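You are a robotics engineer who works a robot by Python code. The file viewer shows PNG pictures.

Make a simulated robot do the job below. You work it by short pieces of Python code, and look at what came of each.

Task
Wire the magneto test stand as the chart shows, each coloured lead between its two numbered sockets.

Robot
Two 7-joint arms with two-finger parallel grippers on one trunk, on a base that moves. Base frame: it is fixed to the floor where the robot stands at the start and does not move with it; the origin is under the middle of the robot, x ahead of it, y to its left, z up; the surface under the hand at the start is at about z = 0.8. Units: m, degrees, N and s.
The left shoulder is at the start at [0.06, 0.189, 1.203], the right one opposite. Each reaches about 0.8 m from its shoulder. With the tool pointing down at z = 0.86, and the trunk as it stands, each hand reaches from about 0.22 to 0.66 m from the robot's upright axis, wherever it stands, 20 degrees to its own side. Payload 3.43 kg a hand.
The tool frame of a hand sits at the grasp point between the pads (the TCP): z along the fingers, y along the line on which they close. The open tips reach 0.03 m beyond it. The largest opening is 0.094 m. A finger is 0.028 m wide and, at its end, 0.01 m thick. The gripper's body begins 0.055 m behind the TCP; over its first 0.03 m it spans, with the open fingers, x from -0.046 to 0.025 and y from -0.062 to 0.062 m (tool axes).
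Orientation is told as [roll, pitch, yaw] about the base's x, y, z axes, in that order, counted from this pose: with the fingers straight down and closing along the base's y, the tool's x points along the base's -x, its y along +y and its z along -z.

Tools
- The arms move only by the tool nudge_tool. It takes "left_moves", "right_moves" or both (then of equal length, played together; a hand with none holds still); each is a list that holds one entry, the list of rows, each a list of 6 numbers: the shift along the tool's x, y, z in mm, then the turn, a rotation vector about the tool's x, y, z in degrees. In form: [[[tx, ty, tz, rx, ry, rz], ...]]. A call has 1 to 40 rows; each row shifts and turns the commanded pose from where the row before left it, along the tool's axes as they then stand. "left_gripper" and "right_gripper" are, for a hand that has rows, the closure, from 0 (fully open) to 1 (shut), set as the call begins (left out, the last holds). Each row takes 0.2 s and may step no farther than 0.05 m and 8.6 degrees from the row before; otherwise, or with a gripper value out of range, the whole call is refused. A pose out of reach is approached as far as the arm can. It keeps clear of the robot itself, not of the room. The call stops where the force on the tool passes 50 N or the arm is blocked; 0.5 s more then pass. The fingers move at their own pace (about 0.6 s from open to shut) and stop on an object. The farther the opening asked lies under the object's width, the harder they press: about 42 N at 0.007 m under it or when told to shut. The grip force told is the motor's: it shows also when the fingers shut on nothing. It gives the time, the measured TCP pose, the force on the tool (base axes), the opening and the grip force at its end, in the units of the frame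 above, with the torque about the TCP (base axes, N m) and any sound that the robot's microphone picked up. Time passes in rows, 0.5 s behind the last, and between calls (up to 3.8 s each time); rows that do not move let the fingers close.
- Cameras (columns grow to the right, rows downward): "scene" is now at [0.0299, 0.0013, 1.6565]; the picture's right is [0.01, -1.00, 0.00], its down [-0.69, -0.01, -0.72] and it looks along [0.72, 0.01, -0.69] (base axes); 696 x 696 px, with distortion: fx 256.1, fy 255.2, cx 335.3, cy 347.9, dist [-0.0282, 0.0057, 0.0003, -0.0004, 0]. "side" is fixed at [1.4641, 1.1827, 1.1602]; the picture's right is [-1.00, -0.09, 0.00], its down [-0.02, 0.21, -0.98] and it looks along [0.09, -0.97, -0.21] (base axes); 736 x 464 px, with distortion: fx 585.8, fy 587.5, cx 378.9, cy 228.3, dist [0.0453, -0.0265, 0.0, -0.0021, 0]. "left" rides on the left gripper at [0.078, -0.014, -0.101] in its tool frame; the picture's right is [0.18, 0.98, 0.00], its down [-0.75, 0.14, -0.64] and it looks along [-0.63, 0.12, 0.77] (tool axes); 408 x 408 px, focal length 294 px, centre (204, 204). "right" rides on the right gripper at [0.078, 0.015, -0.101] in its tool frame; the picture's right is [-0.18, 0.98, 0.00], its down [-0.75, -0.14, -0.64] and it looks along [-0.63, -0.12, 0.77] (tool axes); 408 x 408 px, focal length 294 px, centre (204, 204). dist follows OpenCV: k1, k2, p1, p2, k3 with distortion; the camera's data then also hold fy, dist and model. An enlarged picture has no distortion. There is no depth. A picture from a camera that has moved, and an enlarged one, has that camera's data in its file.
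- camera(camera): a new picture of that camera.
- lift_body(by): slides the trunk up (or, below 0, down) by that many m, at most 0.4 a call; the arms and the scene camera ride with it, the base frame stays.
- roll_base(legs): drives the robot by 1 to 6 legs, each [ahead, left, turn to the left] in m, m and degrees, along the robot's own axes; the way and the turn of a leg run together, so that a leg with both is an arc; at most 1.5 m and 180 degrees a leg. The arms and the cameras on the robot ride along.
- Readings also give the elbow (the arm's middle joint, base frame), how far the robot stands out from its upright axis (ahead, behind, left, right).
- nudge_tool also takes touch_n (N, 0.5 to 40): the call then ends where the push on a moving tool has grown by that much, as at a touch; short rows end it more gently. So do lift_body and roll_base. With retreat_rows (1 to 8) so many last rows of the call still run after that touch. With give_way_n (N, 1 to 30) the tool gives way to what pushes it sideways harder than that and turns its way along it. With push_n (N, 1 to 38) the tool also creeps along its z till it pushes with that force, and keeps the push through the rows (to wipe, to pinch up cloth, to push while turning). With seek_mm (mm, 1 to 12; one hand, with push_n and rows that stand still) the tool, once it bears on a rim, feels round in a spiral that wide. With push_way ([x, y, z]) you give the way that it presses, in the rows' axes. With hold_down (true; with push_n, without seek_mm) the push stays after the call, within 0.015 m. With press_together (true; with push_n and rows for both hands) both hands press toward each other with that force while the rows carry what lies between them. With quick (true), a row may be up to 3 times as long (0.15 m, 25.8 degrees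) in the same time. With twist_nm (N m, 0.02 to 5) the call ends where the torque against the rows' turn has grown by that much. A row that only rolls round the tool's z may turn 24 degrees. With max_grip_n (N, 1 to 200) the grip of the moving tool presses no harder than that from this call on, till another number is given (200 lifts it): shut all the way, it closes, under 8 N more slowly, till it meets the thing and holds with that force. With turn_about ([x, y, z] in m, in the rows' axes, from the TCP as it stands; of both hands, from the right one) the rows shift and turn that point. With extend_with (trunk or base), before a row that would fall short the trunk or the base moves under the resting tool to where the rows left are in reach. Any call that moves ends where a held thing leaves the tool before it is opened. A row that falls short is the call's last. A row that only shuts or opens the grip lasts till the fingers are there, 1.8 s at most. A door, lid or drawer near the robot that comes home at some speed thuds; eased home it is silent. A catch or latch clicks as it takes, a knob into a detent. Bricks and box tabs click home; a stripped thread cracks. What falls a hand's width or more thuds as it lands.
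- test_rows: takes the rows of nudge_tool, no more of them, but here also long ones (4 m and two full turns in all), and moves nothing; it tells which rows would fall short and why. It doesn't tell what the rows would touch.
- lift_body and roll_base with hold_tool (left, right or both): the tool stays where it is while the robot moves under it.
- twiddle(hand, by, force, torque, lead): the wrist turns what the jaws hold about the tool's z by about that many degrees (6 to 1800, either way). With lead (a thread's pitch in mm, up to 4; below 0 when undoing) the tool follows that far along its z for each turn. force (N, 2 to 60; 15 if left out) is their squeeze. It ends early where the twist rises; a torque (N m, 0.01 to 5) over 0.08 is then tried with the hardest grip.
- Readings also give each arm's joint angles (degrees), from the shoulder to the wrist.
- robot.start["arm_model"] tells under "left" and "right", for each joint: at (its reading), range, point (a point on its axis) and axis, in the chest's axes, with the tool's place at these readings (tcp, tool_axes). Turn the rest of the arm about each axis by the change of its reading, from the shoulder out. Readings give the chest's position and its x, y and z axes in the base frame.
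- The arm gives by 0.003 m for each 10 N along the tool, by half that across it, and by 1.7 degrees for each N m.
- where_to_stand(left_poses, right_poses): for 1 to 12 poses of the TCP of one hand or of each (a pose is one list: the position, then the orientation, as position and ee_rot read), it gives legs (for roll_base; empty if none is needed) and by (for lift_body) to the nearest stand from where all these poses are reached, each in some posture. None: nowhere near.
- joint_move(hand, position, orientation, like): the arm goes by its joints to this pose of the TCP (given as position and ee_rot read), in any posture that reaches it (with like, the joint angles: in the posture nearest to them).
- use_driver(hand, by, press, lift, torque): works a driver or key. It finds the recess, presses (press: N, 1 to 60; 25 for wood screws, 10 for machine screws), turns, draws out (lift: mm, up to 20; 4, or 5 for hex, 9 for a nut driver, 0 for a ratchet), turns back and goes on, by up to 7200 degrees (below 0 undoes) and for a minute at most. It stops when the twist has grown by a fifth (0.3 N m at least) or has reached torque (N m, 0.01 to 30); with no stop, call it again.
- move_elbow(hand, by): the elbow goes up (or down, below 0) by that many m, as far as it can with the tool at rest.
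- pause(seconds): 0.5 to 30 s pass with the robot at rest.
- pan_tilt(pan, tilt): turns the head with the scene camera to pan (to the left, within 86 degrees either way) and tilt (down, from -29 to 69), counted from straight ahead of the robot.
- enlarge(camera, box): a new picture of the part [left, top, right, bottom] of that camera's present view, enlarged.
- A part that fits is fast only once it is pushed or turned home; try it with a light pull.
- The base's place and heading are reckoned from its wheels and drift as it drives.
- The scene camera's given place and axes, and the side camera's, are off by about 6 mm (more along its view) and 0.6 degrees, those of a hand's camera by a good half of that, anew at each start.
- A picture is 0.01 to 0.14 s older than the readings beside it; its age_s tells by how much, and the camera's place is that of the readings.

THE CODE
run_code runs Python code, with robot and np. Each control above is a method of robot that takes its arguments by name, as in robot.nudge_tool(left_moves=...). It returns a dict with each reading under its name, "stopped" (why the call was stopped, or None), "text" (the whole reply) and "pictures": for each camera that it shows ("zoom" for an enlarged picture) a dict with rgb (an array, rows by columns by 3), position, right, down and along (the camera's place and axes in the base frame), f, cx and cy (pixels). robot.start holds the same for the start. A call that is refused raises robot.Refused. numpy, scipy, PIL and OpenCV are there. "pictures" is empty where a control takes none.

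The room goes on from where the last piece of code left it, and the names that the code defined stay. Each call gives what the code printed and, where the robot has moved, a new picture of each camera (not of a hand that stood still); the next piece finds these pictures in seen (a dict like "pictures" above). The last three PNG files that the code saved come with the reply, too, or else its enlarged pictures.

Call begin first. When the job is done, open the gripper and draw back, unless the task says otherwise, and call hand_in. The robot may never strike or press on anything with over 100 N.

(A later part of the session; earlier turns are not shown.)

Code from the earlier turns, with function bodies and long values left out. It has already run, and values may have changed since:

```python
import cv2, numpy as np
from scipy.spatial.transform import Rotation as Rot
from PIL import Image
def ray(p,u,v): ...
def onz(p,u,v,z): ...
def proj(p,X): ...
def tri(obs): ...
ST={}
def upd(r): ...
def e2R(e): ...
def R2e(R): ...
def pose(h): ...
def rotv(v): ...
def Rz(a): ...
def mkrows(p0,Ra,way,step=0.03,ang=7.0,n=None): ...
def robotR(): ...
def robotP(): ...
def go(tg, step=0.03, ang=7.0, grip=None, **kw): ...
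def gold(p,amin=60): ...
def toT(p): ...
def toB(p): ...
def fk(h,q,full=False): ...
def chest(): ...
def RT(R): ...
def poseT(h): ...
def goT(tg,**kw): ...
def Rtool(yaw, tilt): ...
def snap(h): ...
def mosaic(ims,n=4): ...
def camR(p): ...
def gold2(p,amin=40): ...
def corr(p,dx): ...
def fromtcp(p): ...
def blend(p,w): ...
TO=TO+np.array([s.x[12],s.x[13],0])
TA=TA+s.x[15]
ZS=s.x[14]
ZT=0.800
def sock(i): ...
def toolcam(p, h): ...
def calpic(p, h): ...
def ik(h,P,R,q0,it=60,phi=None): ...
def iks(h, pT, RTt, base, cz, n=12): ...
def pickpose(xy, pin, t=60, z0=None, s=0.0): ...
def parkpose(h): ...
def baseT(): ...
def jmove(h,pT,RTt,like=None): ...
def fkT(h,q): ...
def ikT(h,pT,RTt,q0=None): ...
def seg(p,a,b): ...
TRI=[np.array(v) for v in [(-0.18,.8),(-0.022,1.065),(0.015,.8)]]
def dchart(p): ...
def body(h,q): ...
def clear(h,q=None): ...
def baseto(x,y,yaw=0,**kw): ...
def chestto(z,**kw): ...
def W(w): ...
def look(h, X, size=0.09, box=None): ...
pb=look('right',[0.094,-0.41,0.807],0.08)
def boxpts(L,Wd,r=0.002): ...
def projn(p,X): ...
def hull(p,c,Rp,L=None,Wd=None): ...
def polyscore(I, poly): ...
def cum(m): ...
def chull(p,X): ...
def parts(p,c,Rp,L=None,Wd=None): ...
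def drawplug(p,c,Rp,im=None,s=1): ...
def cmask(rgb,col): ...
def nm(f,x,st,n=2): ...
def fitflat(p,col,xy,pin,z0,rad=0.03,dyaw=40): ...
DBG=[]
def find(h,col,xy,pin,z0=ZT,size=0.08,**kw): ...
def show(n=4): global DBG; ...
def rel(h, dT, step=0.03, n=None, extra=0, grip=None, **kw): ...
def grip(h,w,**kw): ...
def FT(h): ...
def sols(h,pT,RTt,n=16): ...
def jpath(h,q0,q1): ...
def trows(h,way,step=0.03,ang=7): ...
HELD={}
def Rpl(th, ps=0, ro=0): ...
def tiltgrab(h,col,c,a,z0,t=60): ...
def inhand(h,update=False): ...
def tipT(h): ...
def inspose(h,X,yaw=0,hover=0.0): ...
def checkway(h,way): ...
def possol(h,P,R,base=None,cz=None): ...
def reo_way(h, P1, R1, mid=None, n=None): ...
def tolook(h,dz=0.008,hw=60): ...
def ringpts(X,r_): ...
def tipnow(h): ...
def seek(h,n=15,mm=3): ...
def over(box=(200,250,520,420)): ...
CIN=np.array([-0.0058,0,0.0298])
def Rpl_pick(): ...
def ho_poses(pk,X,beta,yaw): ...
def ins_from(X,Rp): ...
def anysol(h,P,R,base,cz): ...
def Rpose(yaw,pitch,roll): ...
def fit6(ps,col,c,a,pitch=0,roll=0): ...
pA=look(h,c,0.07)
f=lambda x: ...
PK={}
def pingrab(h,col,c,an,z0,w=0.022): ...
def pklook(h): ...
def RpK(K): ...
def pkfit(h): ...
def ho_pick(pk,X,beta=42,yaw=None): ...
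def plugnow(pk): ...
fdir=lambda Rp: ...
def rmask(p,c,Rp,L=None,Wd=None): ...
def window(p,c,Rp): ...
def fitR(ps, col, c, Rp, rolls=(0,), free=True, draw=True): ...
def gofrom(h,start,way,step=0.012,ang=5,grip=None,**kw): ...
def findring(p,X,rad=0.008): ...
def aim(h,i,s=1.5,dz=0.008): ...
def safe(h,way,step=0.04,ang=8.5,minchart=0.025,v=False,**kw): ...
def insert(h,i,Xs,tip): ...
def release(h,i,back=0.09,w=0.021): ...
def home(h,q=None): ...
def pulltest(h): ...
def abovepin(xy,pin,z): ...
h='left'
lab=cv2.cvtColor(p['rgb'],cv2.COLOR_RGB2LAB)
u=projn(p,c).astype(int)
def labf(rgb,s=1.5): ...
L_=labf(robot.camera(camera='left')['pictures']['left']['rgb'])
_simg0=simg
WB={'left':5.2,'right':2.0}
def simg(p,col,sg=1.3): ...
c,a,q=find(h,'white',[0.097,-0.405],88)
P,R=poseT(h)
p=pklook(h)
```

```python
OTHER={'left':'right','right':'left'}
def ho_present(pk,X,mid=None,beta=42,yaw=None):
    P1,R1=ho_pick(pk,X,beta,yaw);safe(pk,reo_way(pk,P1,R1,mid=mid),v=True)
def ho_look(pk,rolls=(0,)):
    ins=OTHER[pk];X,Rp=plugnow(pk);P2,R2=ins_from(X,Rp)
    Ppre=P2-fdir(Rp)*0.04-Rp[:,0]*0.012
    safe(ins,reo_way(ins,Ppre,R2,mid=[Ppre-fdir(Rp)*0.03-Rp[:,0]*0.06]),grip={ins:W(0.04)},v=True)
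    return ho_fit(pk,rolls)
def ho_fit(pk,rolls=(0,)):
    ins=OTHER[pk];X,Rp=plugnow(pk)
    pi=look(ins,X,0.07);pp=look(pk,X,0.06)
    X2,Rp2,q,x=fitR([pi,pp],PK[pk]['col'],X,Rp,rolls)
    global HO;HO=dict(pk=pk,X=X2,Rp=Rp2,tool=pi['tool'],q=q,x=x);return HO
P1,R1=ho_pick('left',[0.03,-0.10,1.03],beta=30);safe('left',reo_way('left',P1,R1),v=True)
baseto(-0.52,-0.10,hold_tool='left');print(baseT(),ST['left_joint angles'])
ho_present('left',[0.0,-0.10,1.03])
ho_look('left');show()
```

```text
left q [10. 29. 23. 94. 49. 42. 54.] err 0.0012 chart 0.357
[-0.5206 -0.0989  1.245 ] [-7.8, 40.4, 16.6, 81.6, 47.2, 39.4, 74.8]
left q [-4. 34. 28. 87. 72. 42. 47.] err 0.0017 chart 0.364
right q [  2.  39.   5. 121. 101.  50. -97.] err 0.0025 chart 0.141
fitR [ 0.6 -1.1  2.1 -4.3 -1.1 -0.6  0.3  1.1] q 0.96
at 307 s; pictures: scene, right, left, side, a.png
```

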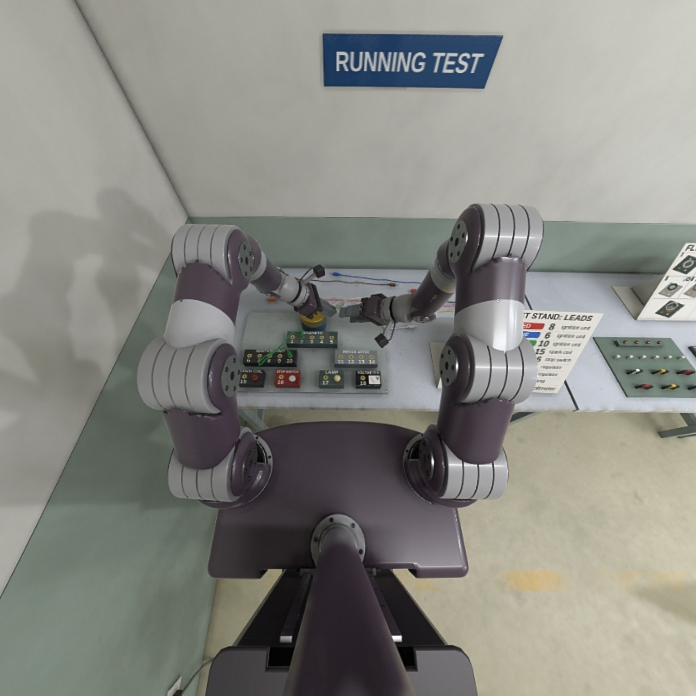

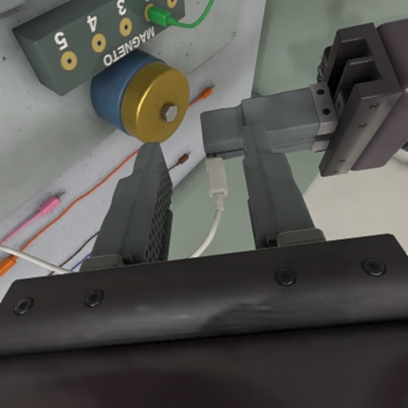

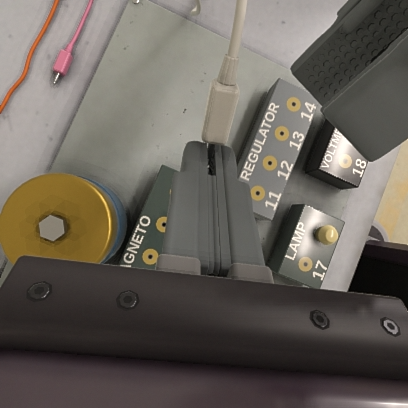

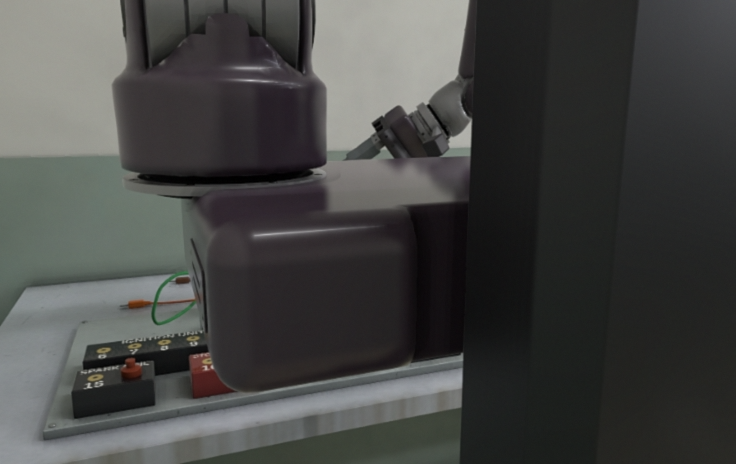

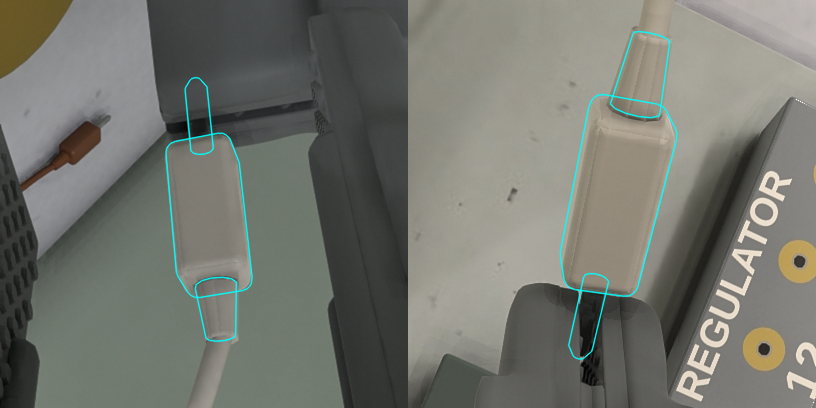

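```python
def ho_take():
    pk=HO['pk'];ins=OTHER[pk];X2,Rp2=HO['X'],HO['Rp'];col=PK[pk]['col']
    P2,R2=ins_from(X2,Rp2);f_=fdir(Rp2);a_=Rp2[:,0]
    way=[(P2-f_*0.035-a_*0.008,R2),(P2-a_*0.006,R2),(P2,R2)]
    t=trows(ins,way);assert 'every row' in t,t
    r=gofrom(ins,HO['tool'],way,grip=W(0.032),touch_n=4);assert not r['stopped']
    p=look(ins,X2,0.07);Pt,Rt=p['tool'];c0=Pt+Rt@CIN;R0p=Rt@Rpl(30)
    S_=simg(p,col)*window(p,c0,R0p)
    f=lambda x:-float((S_*rmask(p,c0+R0p@[x[0],x[1],0]/1000,R0p@rotv([0,0,x[2]]))).sum())
    x=nm(f,[0,0,0],[1.5,1.5,3]);c1=c0+R0p@[x[0],x[1],0]/1000;q=-f(x)/((S_!=0)*rmask(p,c1,R0p)).sum()
    DBG.append(drawplug(p,c1,R0p@rotv([0,0,x[2]])));print('between fingers (along, across, turn)',np.round(x,1),'q',round(q,2))
    assert q>0.6 and abs(x[0])<3 and abs(x[1])<4
    if abs(x[1])>0.8: rel(ins,R0p[:,1]*x[1]/1000,n=1)
    r=grip(ins,None);print('width',r[ins+'_width'],FT(ins))
    assert 0.009<r[ins+'_width']<0.013
    grip(pk,0.018);P,R=poseT(pk);rel(pk,a_*0.02-R[:,2]*0.02,step=0.01)
    sg=1 if pk=='left' else -1
    rel(pk,[0,sg*0.08,0.05])
    HELD[ins]=dict(col=col,c=CIN+Rpl(30)[:,0]*x[0]/1000+[0,-0.0003,0],th=30,ps=0.)
def hover(h,i,yaw=0,mid=None,hz=0.07):
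    P1,R1=inspose(h,sock(i),yaw,hz)
    safe(h,reo_way(h,P1,R1,mid=mid))
    safe(h,[(inspose(h,sock(i),yaw,0.016))],step=0.02,v=True)
    p,Xs,tip,q,im=aim(h,i,s=1);DBG.append(im);global AIM;AIM=(h,i,Xs,tip,q)
ho_take()
hover('right',5);show()
```

```text
between fingers (along, across, turn) [-0.5  0.6  0.6] q 0.86
width 0.0106 [-0.0329  0.67   -0.1   ]
right q [ -32.   21.   85.   36.  128.  -20. -101.] err 0.0016 chart 0.291
ring-model [ 1.4 -1.8  0. ] q 0.95 tip-ring [-1.4  0.1 16.3]
at 319 s; pictures: scene, right, left, side, a.png
```

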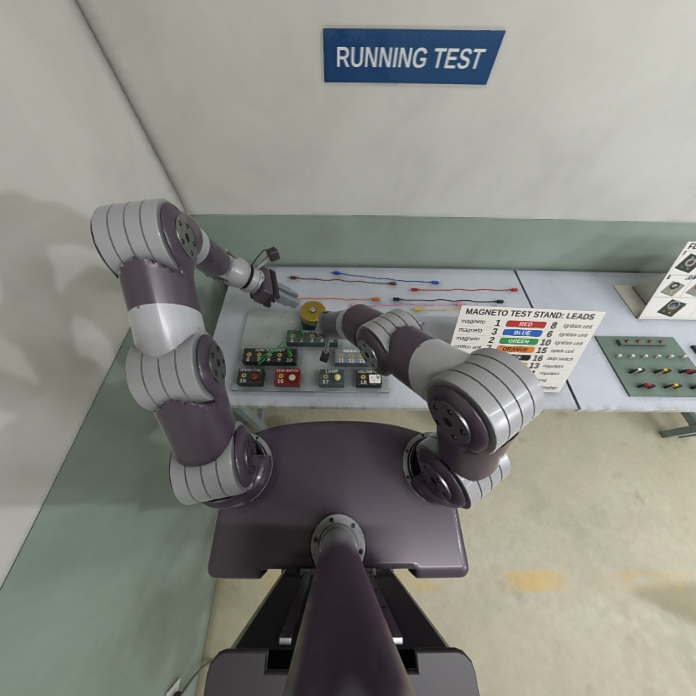

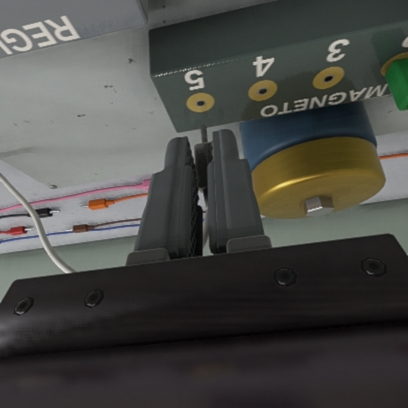

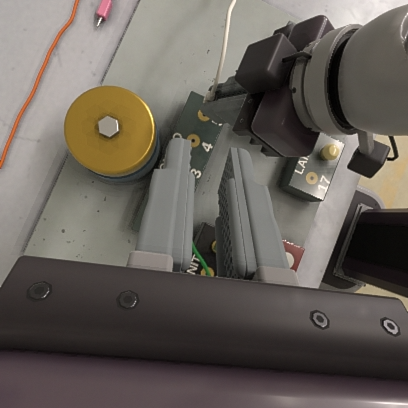

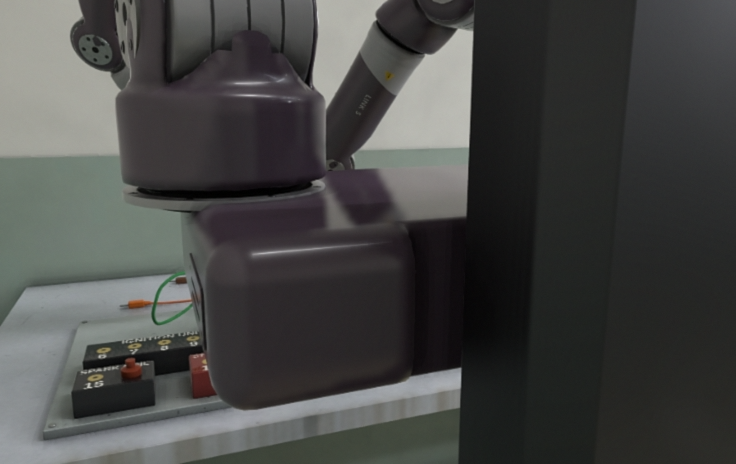

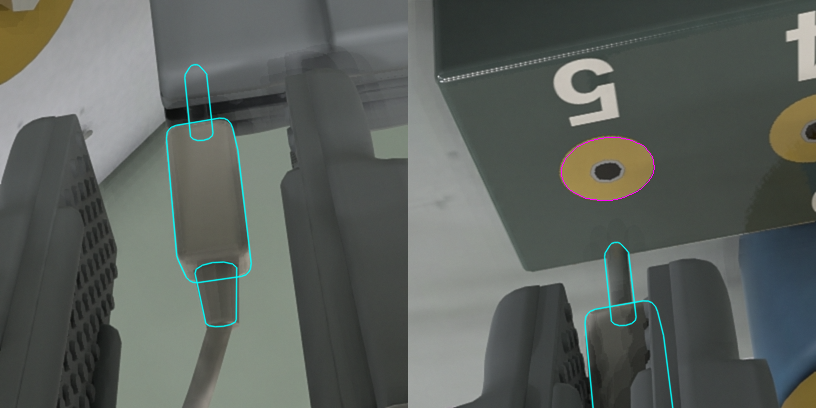

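```python
DONE={2:'green',10:'green'}
def finish(back=0.09):
    global TO
    h,i,Xs,tip,q=AIM;assert q>0.4
    heard,dep=insert(h,i,Xs,tip)
    assert heard and dep<-0.011,'not home'
    pulltest(h);release(h,i,back);DONE[i]=HELD[h]['col']
    TO=TO+Rz(TA)@(Xs-sock(i))*[1,1,0]
    print('done',i,DONE[i],np.round(ST[h+'_joint angles']))
finish()
rel('right',[0.02,0,0.12]);home('left');home('right')
show()
Z=over((235,255,445,405));Image.fromarray(Z['rgb']).save('b.png')
```

```text
ring-model [ 2. -2.  0.] q 0.91 tip-ring [0.1 0.2 4.8]
seek: heard snap depth -14.9 [-0.0013, 0.0014, -0.0131]  it sank and bears again, or is held from two sides; the com [-1.4976 -1.4168  2.3   ]
Fz rest,pull,press 3.76 -0.27 6.82 dz 0.0 None
done 5 white [-36.   7.  85.  54. 113. -20. -82.]
home left [ 22.  15.  -1. 106.   0.  48.  -0.] [-0.0904  0.2536  1.2098]
home right [15.  8. 14. 98. -0. 48.  0.] [-0.0602 -0.3829  1.2056]
at 343 s; pictures: scene, right, left, side, a.png, b.png
```

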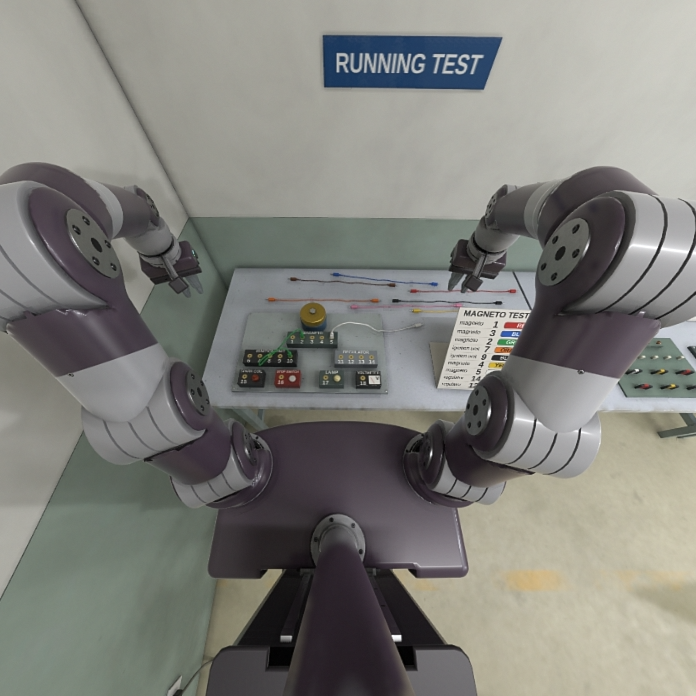

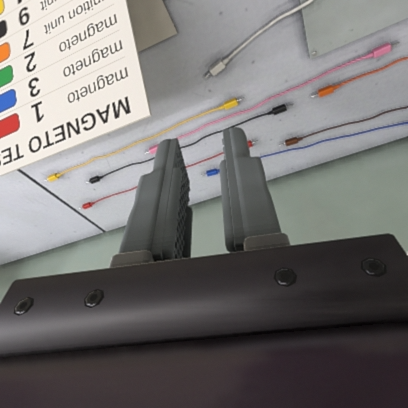

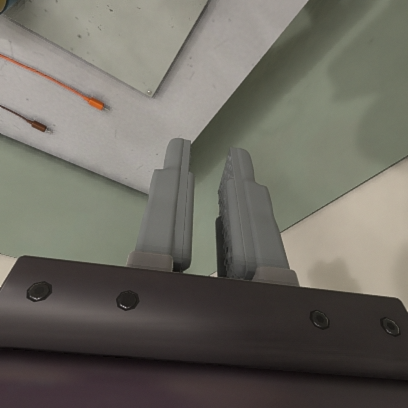

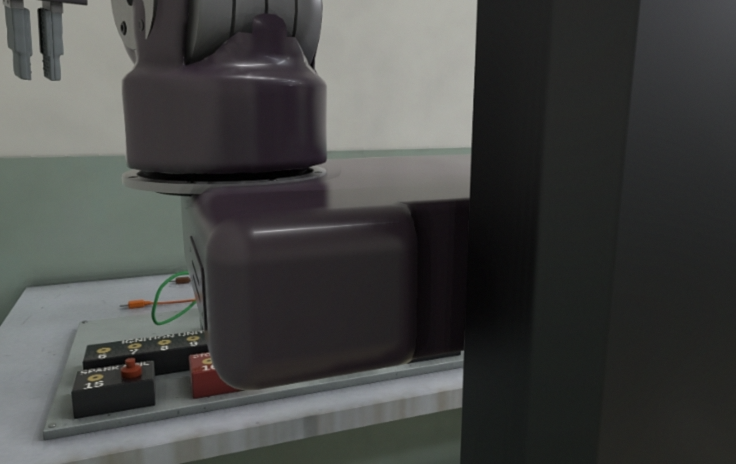

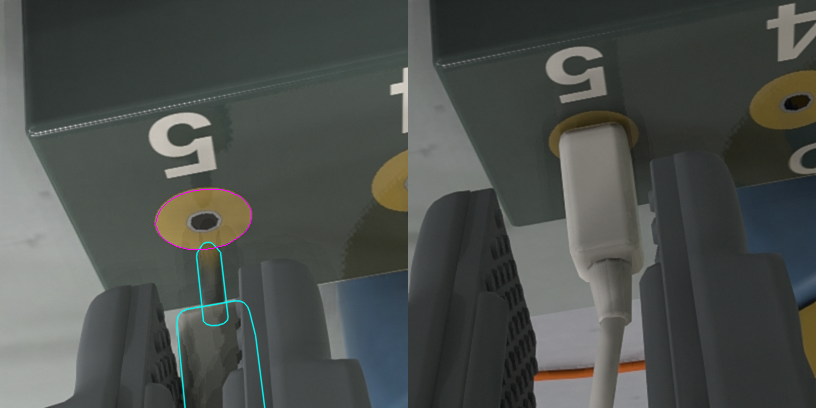

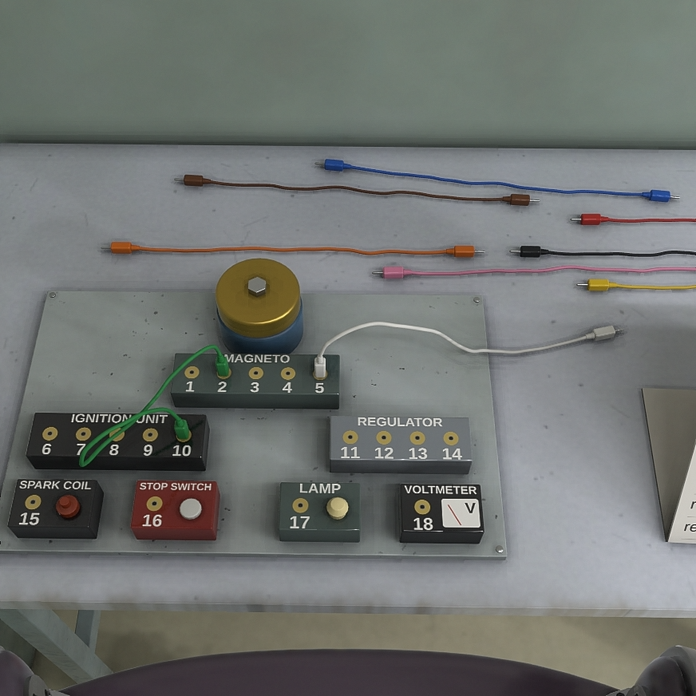

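```python
def sceneT(p):
    q=dict(p);C_=Rz(-TA)@camR(p);q['position']=toT(p['position']);q['right'],q['down'],q['along']=C_.T;return q
def guess(Z,uv_body,uv_pin,z=0.806):
    q=sceneT(Z);a=onz(q,*uv_body,z);b=onz(q,*uv_pin,z);d=b-a;return a[:2],np.degrees(np.arctan2(d[1],d[0]))
def gopick(h,col,xy,pin,z0=ZT,via=None,w=0.05):
    P,R=abovepin(xy,pin,z0+0.075);P0,R0_=poseT(h);y0=R2e(R0_)[2]
    way=[(np.array(v,float),Rtool((y0+pin)/2,0)) for v in (via or [(P0+P+[0,0,0.12])/2])]+[(P+[0,0,0.08],R),(P,R)]
    safe(h,way,v=True,grip={h:W(w)})
    return find(h,col,xy,pin,z0=z0)
def second(h,col,c,a,dyaw,z0=ZT,rolls=(0,)):
    pA=look(h,c,0.07);P,R=poseT(h)
    safe(h,[(np.r_[c[:2]+(Rz(a+dyaw)@[0.01,0,0])[:2],z0+0.08],Rtool(a+dyaw,-5))],grip={h:W(0.08)})
    pB=look(h,c,0.07);c2,R2,q,x=fitR([pA,pB],col,c,Rz(a),rolls)
    e=Rot.from_matrix(R2).as_euler('ZYX',degrees=True);print('pose',c2,np.round(e,1));return c2,e
xy,pin=guess(Z,(604,333),(622,330));print(xy,pin)
baseto(-0.46,-0.10)
h='right';c,a,q=gopick(h,'white',xy,pin,via=[[0.04,-0.36,1.08]])
c2,an=second(h,'white',c,a,55);show()
```

```text
[ 0.0863 -0.4188] -77.78103745428432
Traceback (most recent call last):
  File "code56", line 18, in <module>
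    h='right';c,a,q=gopick(h,'white',xy,pin,via=[[0.04,-0.36,1.08]])
                    ~~~~~~^^^^^^^^^^^^^^^^^^^^^^^^^^^^^^^^^^^^^^^^^^
  File "code56", line 9, in gopick
    safe(h,way,v=True,grip={h:W(w)})
    ~~~~^^^^^^^^^^^^^^^^^^^^^^^^^^^^
  File "code47", line 11, in safe
    if 'every row is in reach' not in t or mc<minchart: raise RuntimeError(f'{h} chart {mc} q {np.round(q)} {t[:260]}')
                                                        ^^^^^^^^^^^^^^^^^^^^^^^^^^^^^^^^^^^^^^^^^^^^^^^^^^^^^^^^^^^^^^^
RuntimeError: right chart 0.02 q [19. 69. 15. 56. -0. 41. 60.] every row is in reach
at 344 s; pictures: scene, right, left, side
```

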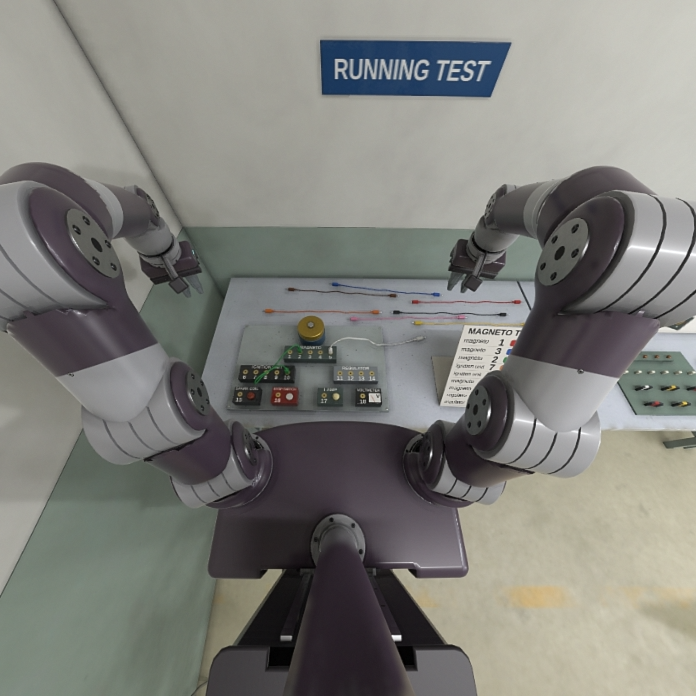

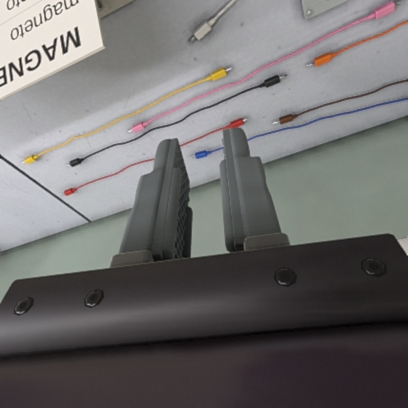

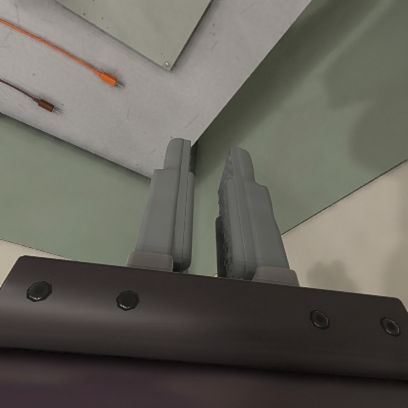

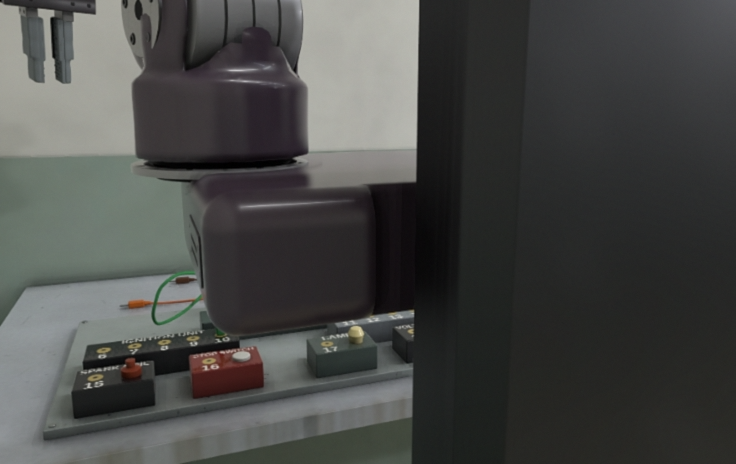

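```python
for z_ in (1.0,0.95,0.875,0.83):
    P,R=abovepin(xy,pin,z_);q,e=ikT(h,P,R);b=body(h,q);d=[dchart(p)-r_ for p,r_ in b];print(z_,np.round(q),round(min(d),3),int(np.argmin(d)))
P,R=abovepin(xy,pin,0.875)
safe(h,[(np.array([0.07,-0.33,1.07]),Rtool(-50,0)),(np.array([0.095,-0.37,0.93]),R),(P+[0.003,0.02,0],R)],v=True,grip={h:W(0.05)})
c,a,q=find(h,'white',xy,pin);show()
```

```text
1.0 [19. 52. 13. 64. -0. 50. 60.] 0.037 14
0.95 [19. 58. 15. 62. -0. 46. 60.] 0.03 14
0.875 [19. 68. 15. 55. -0. 41. 60.] 0.02 14
0.83 [19. 77. 14. 49. -0. 40. 60.] 0.014 14
Traceback (most recent call last):
  File "code57", line 5, in <module>
    safe(h,[(np.array([0.07,-0.33,1.07]),Rtool(-50,0)),(np.array([0.095,-0.37,0.93]),R),(P+[0.003,0.02,0],R)],v=True,grip={h:W(0.05)})
    ~~~~^^^^^^^^^^^^^^^^^^^^^^^^^^^^^^^^^^^^^^^^^^^^^^^^^^^^^^^^^^^^^^^^^^^^^^^^^^^^^^^^^^^^^^^^^^^^^^^^^^^^^^^^^^^^^^^^^^^^^^^^^^^^^^
  File "code47", line 11, in safe
    if 'every row is in reach' not in t or mc<minchart: raise RuntimeError(f'{h} chart {mc} q {np.round(q)} {t[:260]}')
                                                        ^^^^^^^^^^^^^^^^^^^^^^^^^^^^^^^^^^^^^^^^^^^^^^^^^^^^^^^^^^^^^^^
RuntimeError: right chart 0.023 q [17. 68. 15. 57. -0. 41. 62.] every row is in reach
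at 344 s; pictures: scene, side
```

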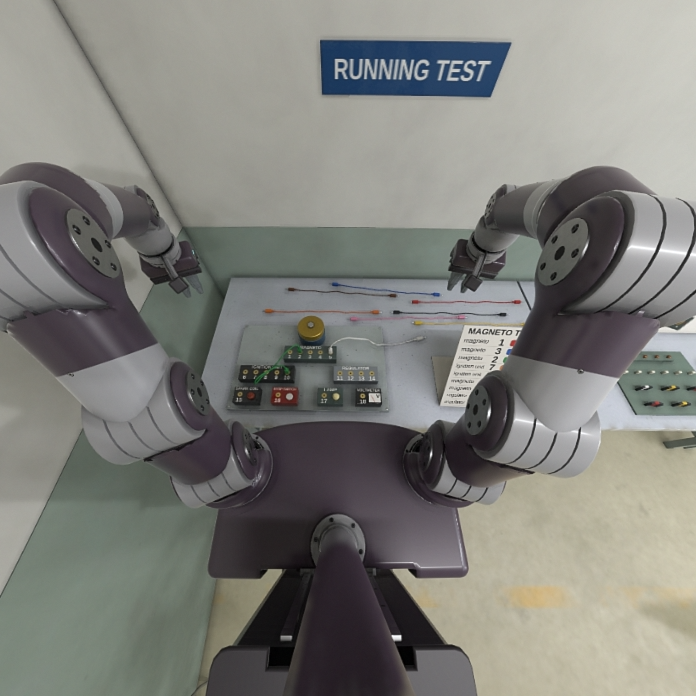

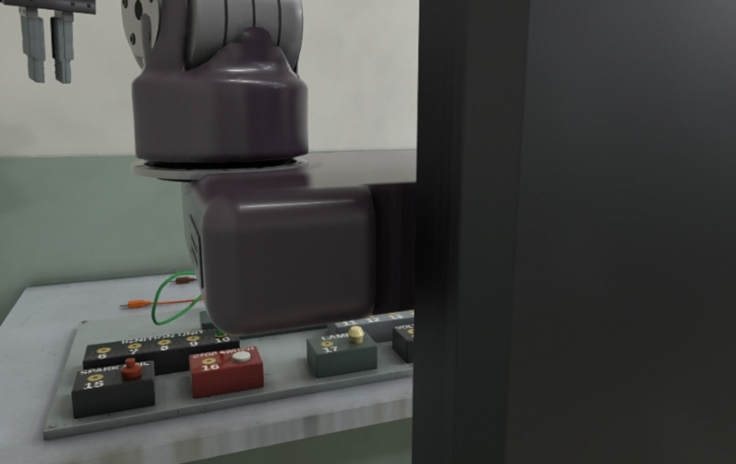

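```python
def dchart(p):
    q=np.array([p[0],p[2]]);ins=all((TRI[(i+1)%3]-TRI[i])[0]*(q-TRI[i])[1]-(TRI[(i+1)%3]-TRI[i])[1]*(q-TRI[i])[0]<=0 for i in range(3))
    d=0 if ins else min(seg(q,TRI[i],TRI[(i+1)%3]) for i in range(3))
    return min(np.hypot(d,max(0,p[1]+0.52,-0.85-p[1])),np.hypot(seg(q,TRI[0],TRI[1]),max(0,p[1]+0.443,-0.92-p[1])))
safe(h,[(np.array([0.07,-0.33,1.07]),Rtool(-50,0)),(np.array([0.095,-0.37,0.93]),R),(P+[0.003,0.005,0],R)],v=True,grip={h:W(0.05)})
c,a,q=find(h,'white',xy,pin)
pA=look(h,c,0.07);c2,R2,q,x=fitR([pA],'white',c,Rz(a));show()
```

```text
right q [19. 68. 15. 55. -0. 42. 60.] err 0.0008 chart 0.053
find white [ 0.0892 -0.4117  0.806 ] -75.2 q 0.98
fitR [ 0.2  1.4  4.6  0.2 -5.2  0.4] q 0.95
at 348 s; pictures: scene, right, side, a.png
```

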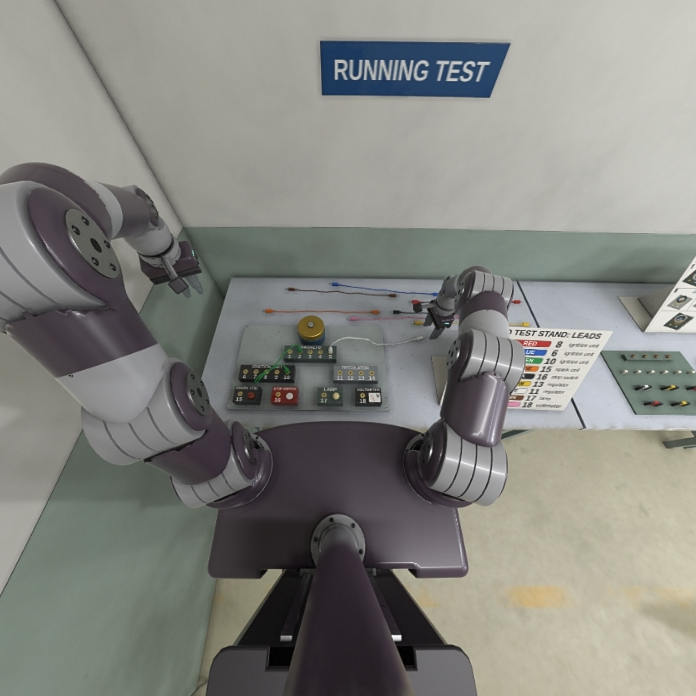

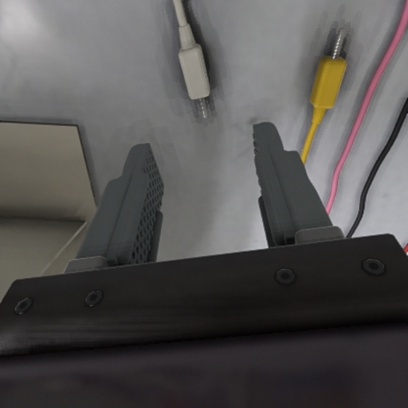

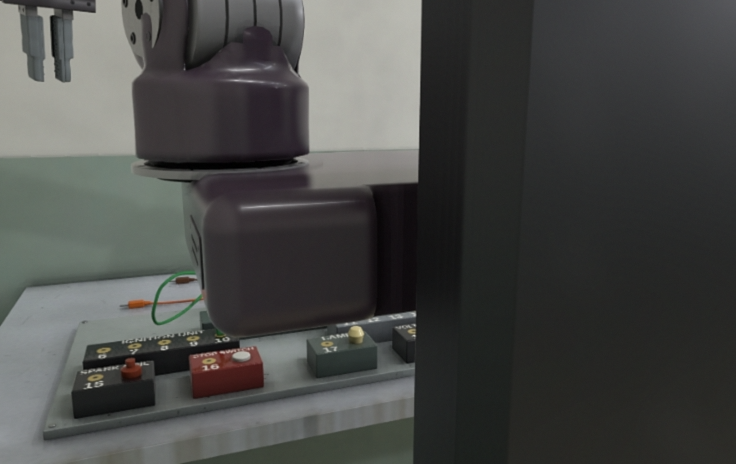

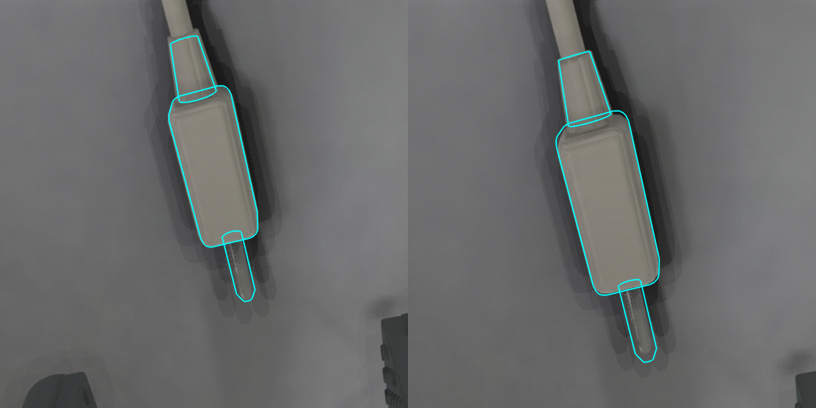

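```python
pingrab(h,'white',c,[a,0,0],ZT);assert 0.001<ST[h+'_width']<0.004
P,R=poseT(h);safe(h,[(P+[0,0.04,0.06],R)],step=0.02)
ho_present('right',[0.06,-0.12,1.03],mid=[[0.07,-0.28,0.98]])
baseto(-0.59,-0.10);print(baseT(),plugnow('right')[0])
ho_look('right');show()
```

```text
touch True dz 0.0002 [-0.0219  0.4467 -0.8   ]
width 0.0018 42.2 [ 1.0471 -0.3516 -0.1   ]
right q [ 1. 31. 32. 86. 70. 44. 46.] err 0.0014 chart 0.077
[-0.5867 -0.0977  1.545 ] [-0.0676 -0.1127  1.0292]
left q [ -3.  22.  38.  98.  99.  48. -88.] err 0.0036 chart 0.392
fitR [-0.3 -0.6  0.6  4.1 -2.4  0.1 -0.   1.3] q 0.96
at 366 s; pictures: scene, right, left, side, a.png
```

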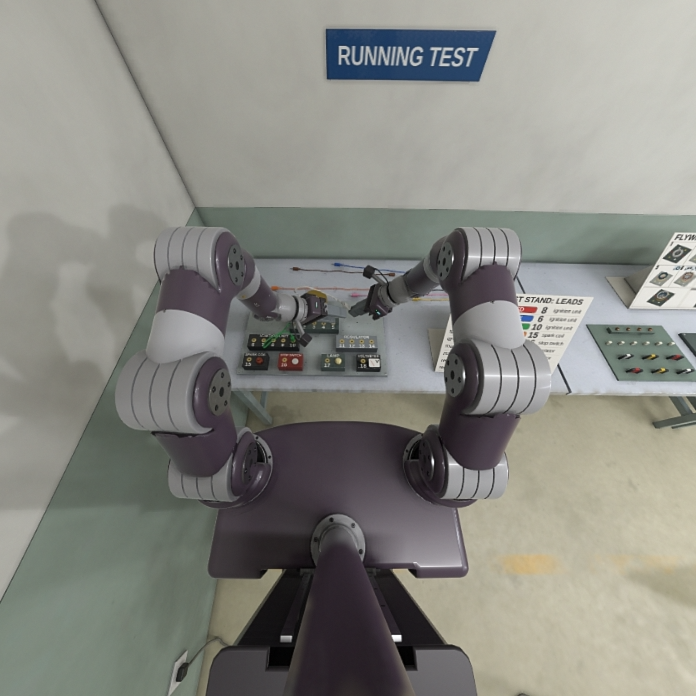

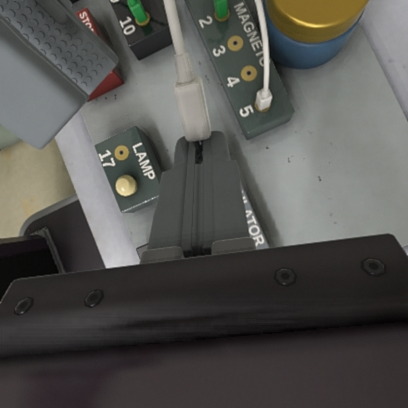

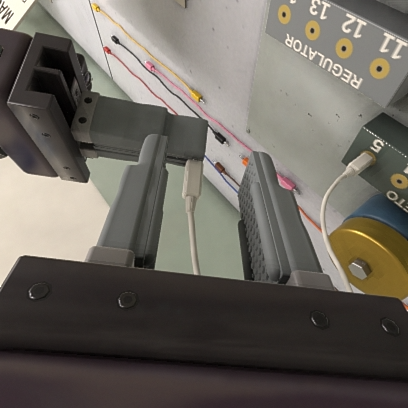

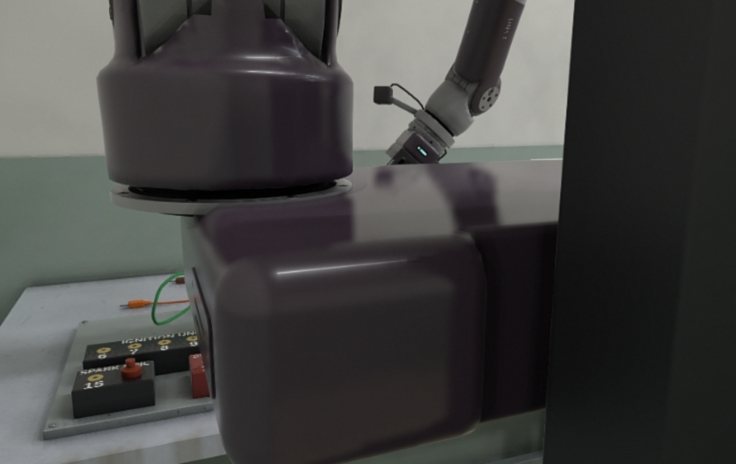

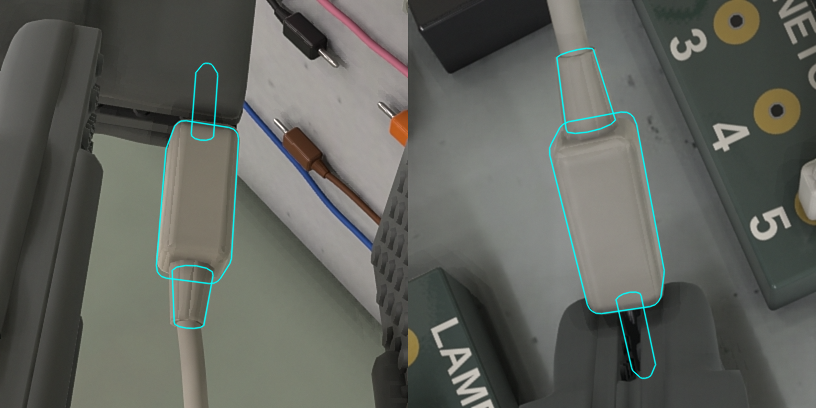

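```python
ho_take();rel('right',[0,0,0.08]);home('right')
h='left'
P1,R1=inspose(h,[-0.03,-0.30,ZS],-15,0.09)
safe(h,reo_way(h,P1,R1),v=True)
DBG.append(robot.camera(camera='left')['pictures']['left']['rgb'])
P1,R1=inspose(h,[-0.08,-0.22,ZS],0,0.04)
safe(h,reo_way(h,P1,R1),v=True)
hover(h,11,hz=0.035);show()
```

```text
between fingers (along, across, turn) [-2.4  0.3  0.3] q 0.92
width 0.0107 [ 1.0912  1.4864 -0.1   ]
home right [15.  6. 16. 97.  0. 49. -0.] [-0.1248 -0.3787  1.2236]
Traceback (most recent call last):
  File "code60", line 5, in <module>
    safe(h,reo_way(h,P1,R1),v=True)
    ~~~~^^^^^^^^^^^^^^^^^^^^^^^^^^^
  File "code47", line 11, in safe
    if 'every row is in reach' not in t or mc<minchart: raise RuntimeError(f'{h} chart {mc} q {np.round(q)} {t[:260]}')
                                                        ^^^^^^^^^^^^^^^^^^^^^^^^^^^^^^^^^^^^^^^^^^^^^^^^^^^^^^^^^^^^^^^
RuntimeError: left chart 0.095 q [ -45.   76.  -15.   74.  143.  -23. -120.] left hand would fall short: row 9 (row 9: the arm can't take that pose from this posture; short by 0.017 m and 4.0 degrees; another posture of the arm reaches the last pose; with extend_with the robot looks for a place from which the rows are in reach)
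at 376 s; pictures: scene, right, left, side, 395_zoom.png
```

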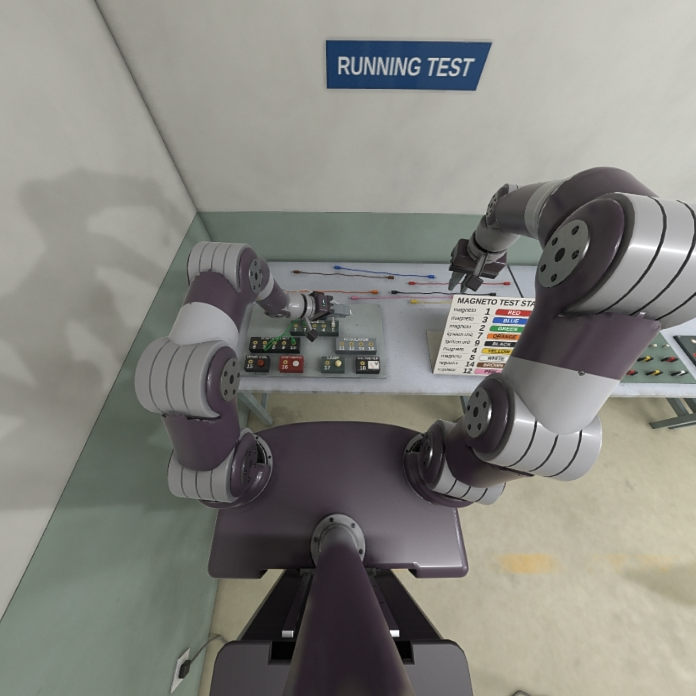

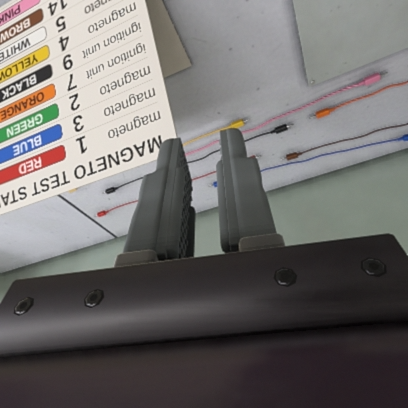

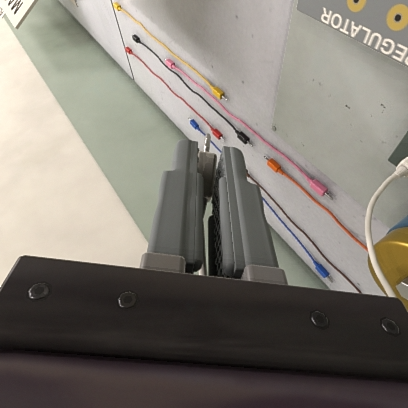

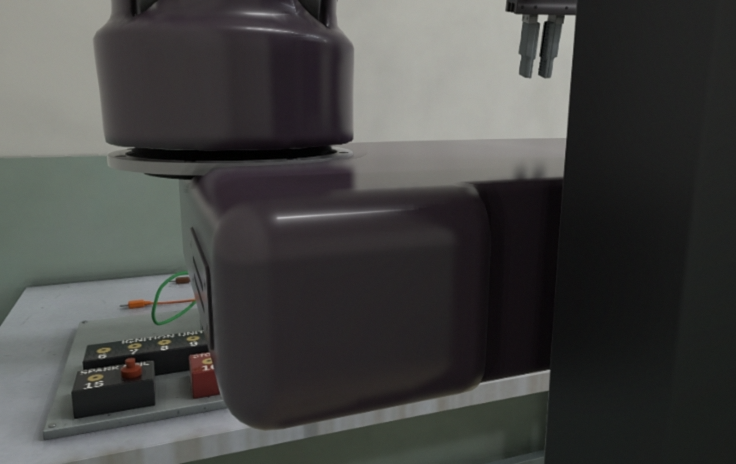

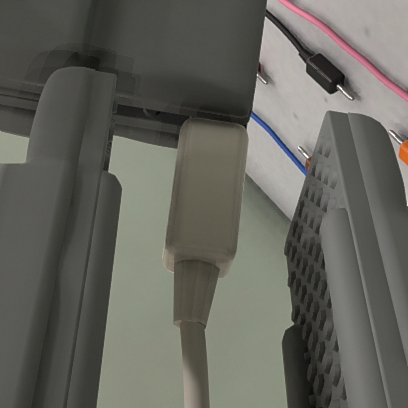

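```python
def chain(h,poses):
    P0,R0_=poseT(h);way=[]
    for P1,R1 in poses:
        P1=np.array(P1,float);rv=Rot.from_matrix(R0_.T@R1).as_rotvec(degrees=True);n=int(max(np.linalg.norm(rv)/7,np.linalg.norm(P1-P0)/0.025))+1
        way+=[(P0+(P1-P0)*s,R0_@rotv(rv*s)) for s in np.linspace(0,1,n+1)[1:]];P0,R0_=P1,R1
    return way
def smart(h,P1,R1,midp=None,**kw):
    P0,R0_=poseT(h);Pm=(P0+P1)/2 if midp is None else np.array(midp,float);y1=R2e(R1)[2]
    Rh=R0_@rotv(Rot.from_matrix(R0_.T@R1).as_rotvec(degrees=True)/2);last=None
    for Rm in (Rh@rotv([0,18,0]),Rh,Rtool(y1,-5),Rh@rotv([0,-15,0])):
        try: return safe(h,chain(h,[(Pm,Rm),(P1,R1)]),**kw)
        except RuntimeError as e:
            last=e
            if 'did not arrive' in str(e): raise
    raise last
smart(h,P1,R1,v=True)
DBG.append(robot.camera(camera='left')['pictures']['left']['rgb'])
P1,R1=inspose(h,[-0.08,-0.22,ZS],0,0.04)
safe(h,reo_way(h,P1,R1),v=True)
hover(h,11,hz=0.035);show()
```

```text
left q [-45.  64.   6.  63. -37.  24.  59.] err 0.0018 chart 0.095
left q [-45.  47.  31.  70. -68.  22. 106.] err 0.0013 chart 0.105
left q [-33.  31.  61.  63. -94.  15. 122.] err 0.0036 chart 0.263
ring-model [ 3.2 -0.   0. ] q 0.95 tip-ring [-1.5 -2.9 16.7]
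at 385 s; pictures: scene, left, side, a.png
```

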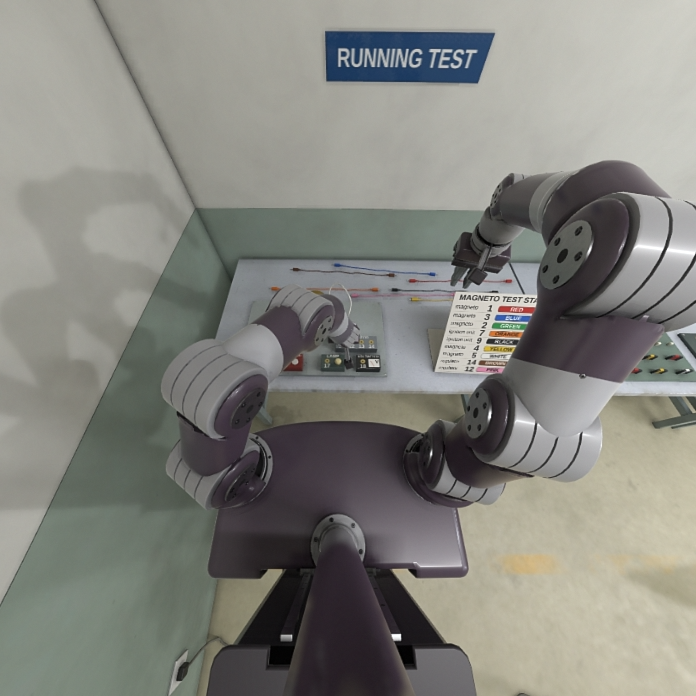

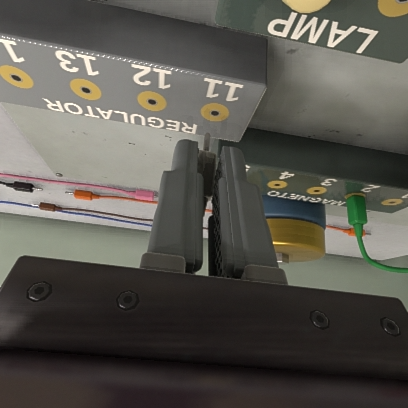

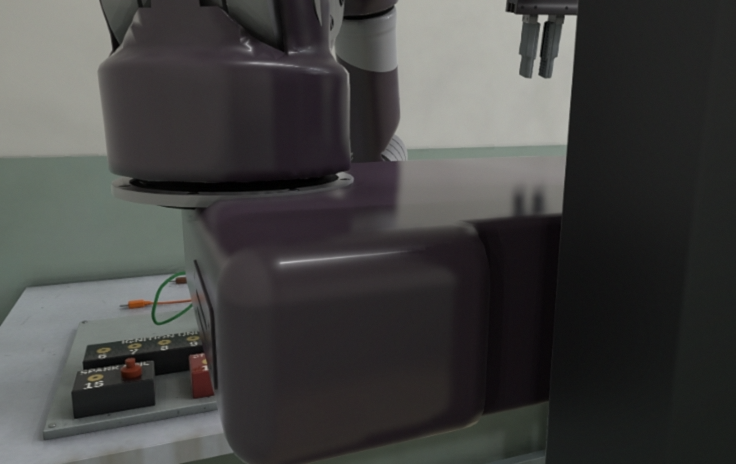

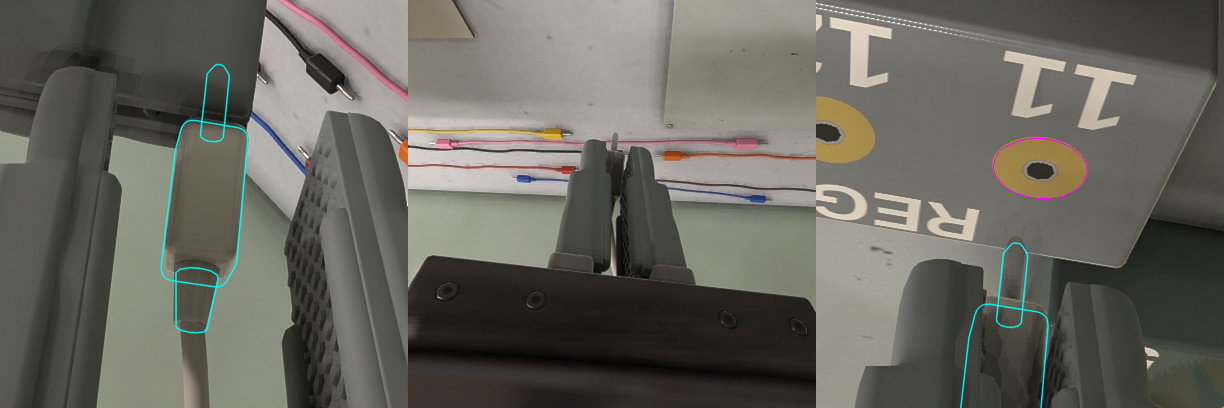

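```python
def pulltest(h):
    f0=rel(h,[0,0,0],n=3)[h+'_mean force'][2];z0=poseT(h)[0][2];fs=[f0];tot=0
    for k in range(5):
        up=max(0.001,(fs[-1]+1.0)/2200);r=rel(h,[0,0,up],n=1,extra=3);tot+=up;fs.append(r[h+'_mean force'][2])
        if fs[-1]<-1.5 or r.get('heard'): break
    z1=poseT(h)[0][2]
    r2=rel(h,[0,0,-tot-0.004],n=5,extra=3);f2=r2[h+'_mean force'][2]
    print('pull Fz',fs,'cmd',round(tot*1000,1),'rose',round((z1-z0)*1000,1),r.get('heard'),'press',f2,'dz',round((poseT(h)[0][2]-z0)*1000,1),r2.get('heard'))
    rel(h,[0,0,f2/2200*0.7],n=2)
HELD[h]['c']+=Rpl(30)[:,0]*0.001
AIM=(AIM[0],AIM[1],AIM[2],AIM[3]-[0,0,0.001],AIM[4])
finish()
rel('left',[0.0,0,0.12]);home('left')
show()
Z=over((235,245,445,395));Image.fromarray(Z['rgb']).save('b.png')
```

```text
ring-model [2.4 0.6 0. ] q 0.9 tip-ring [-0.3  0.4  3.7]
seek: heard snap depth -11.7 [-0.0015, 0.004, -0.0141] it sank and bears again, or is held from two sides; the comm [-0.0806 -0.1831  3.6   ]
pull Fz [3.64, 0.22, -0.23, -1.42, -2.32] cmd 5.1 rose 0.7 None press 8.84 dz -1.8 None
done 11 white [-37.   9.  75.  69. -94.  18. 125.]
home left [22.  8. 12. 99.  0. 49. -0.] [-0.1594  0.2552  1.2088]
at 408 s; pictures: scene, left, side, a.png, b.png
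```

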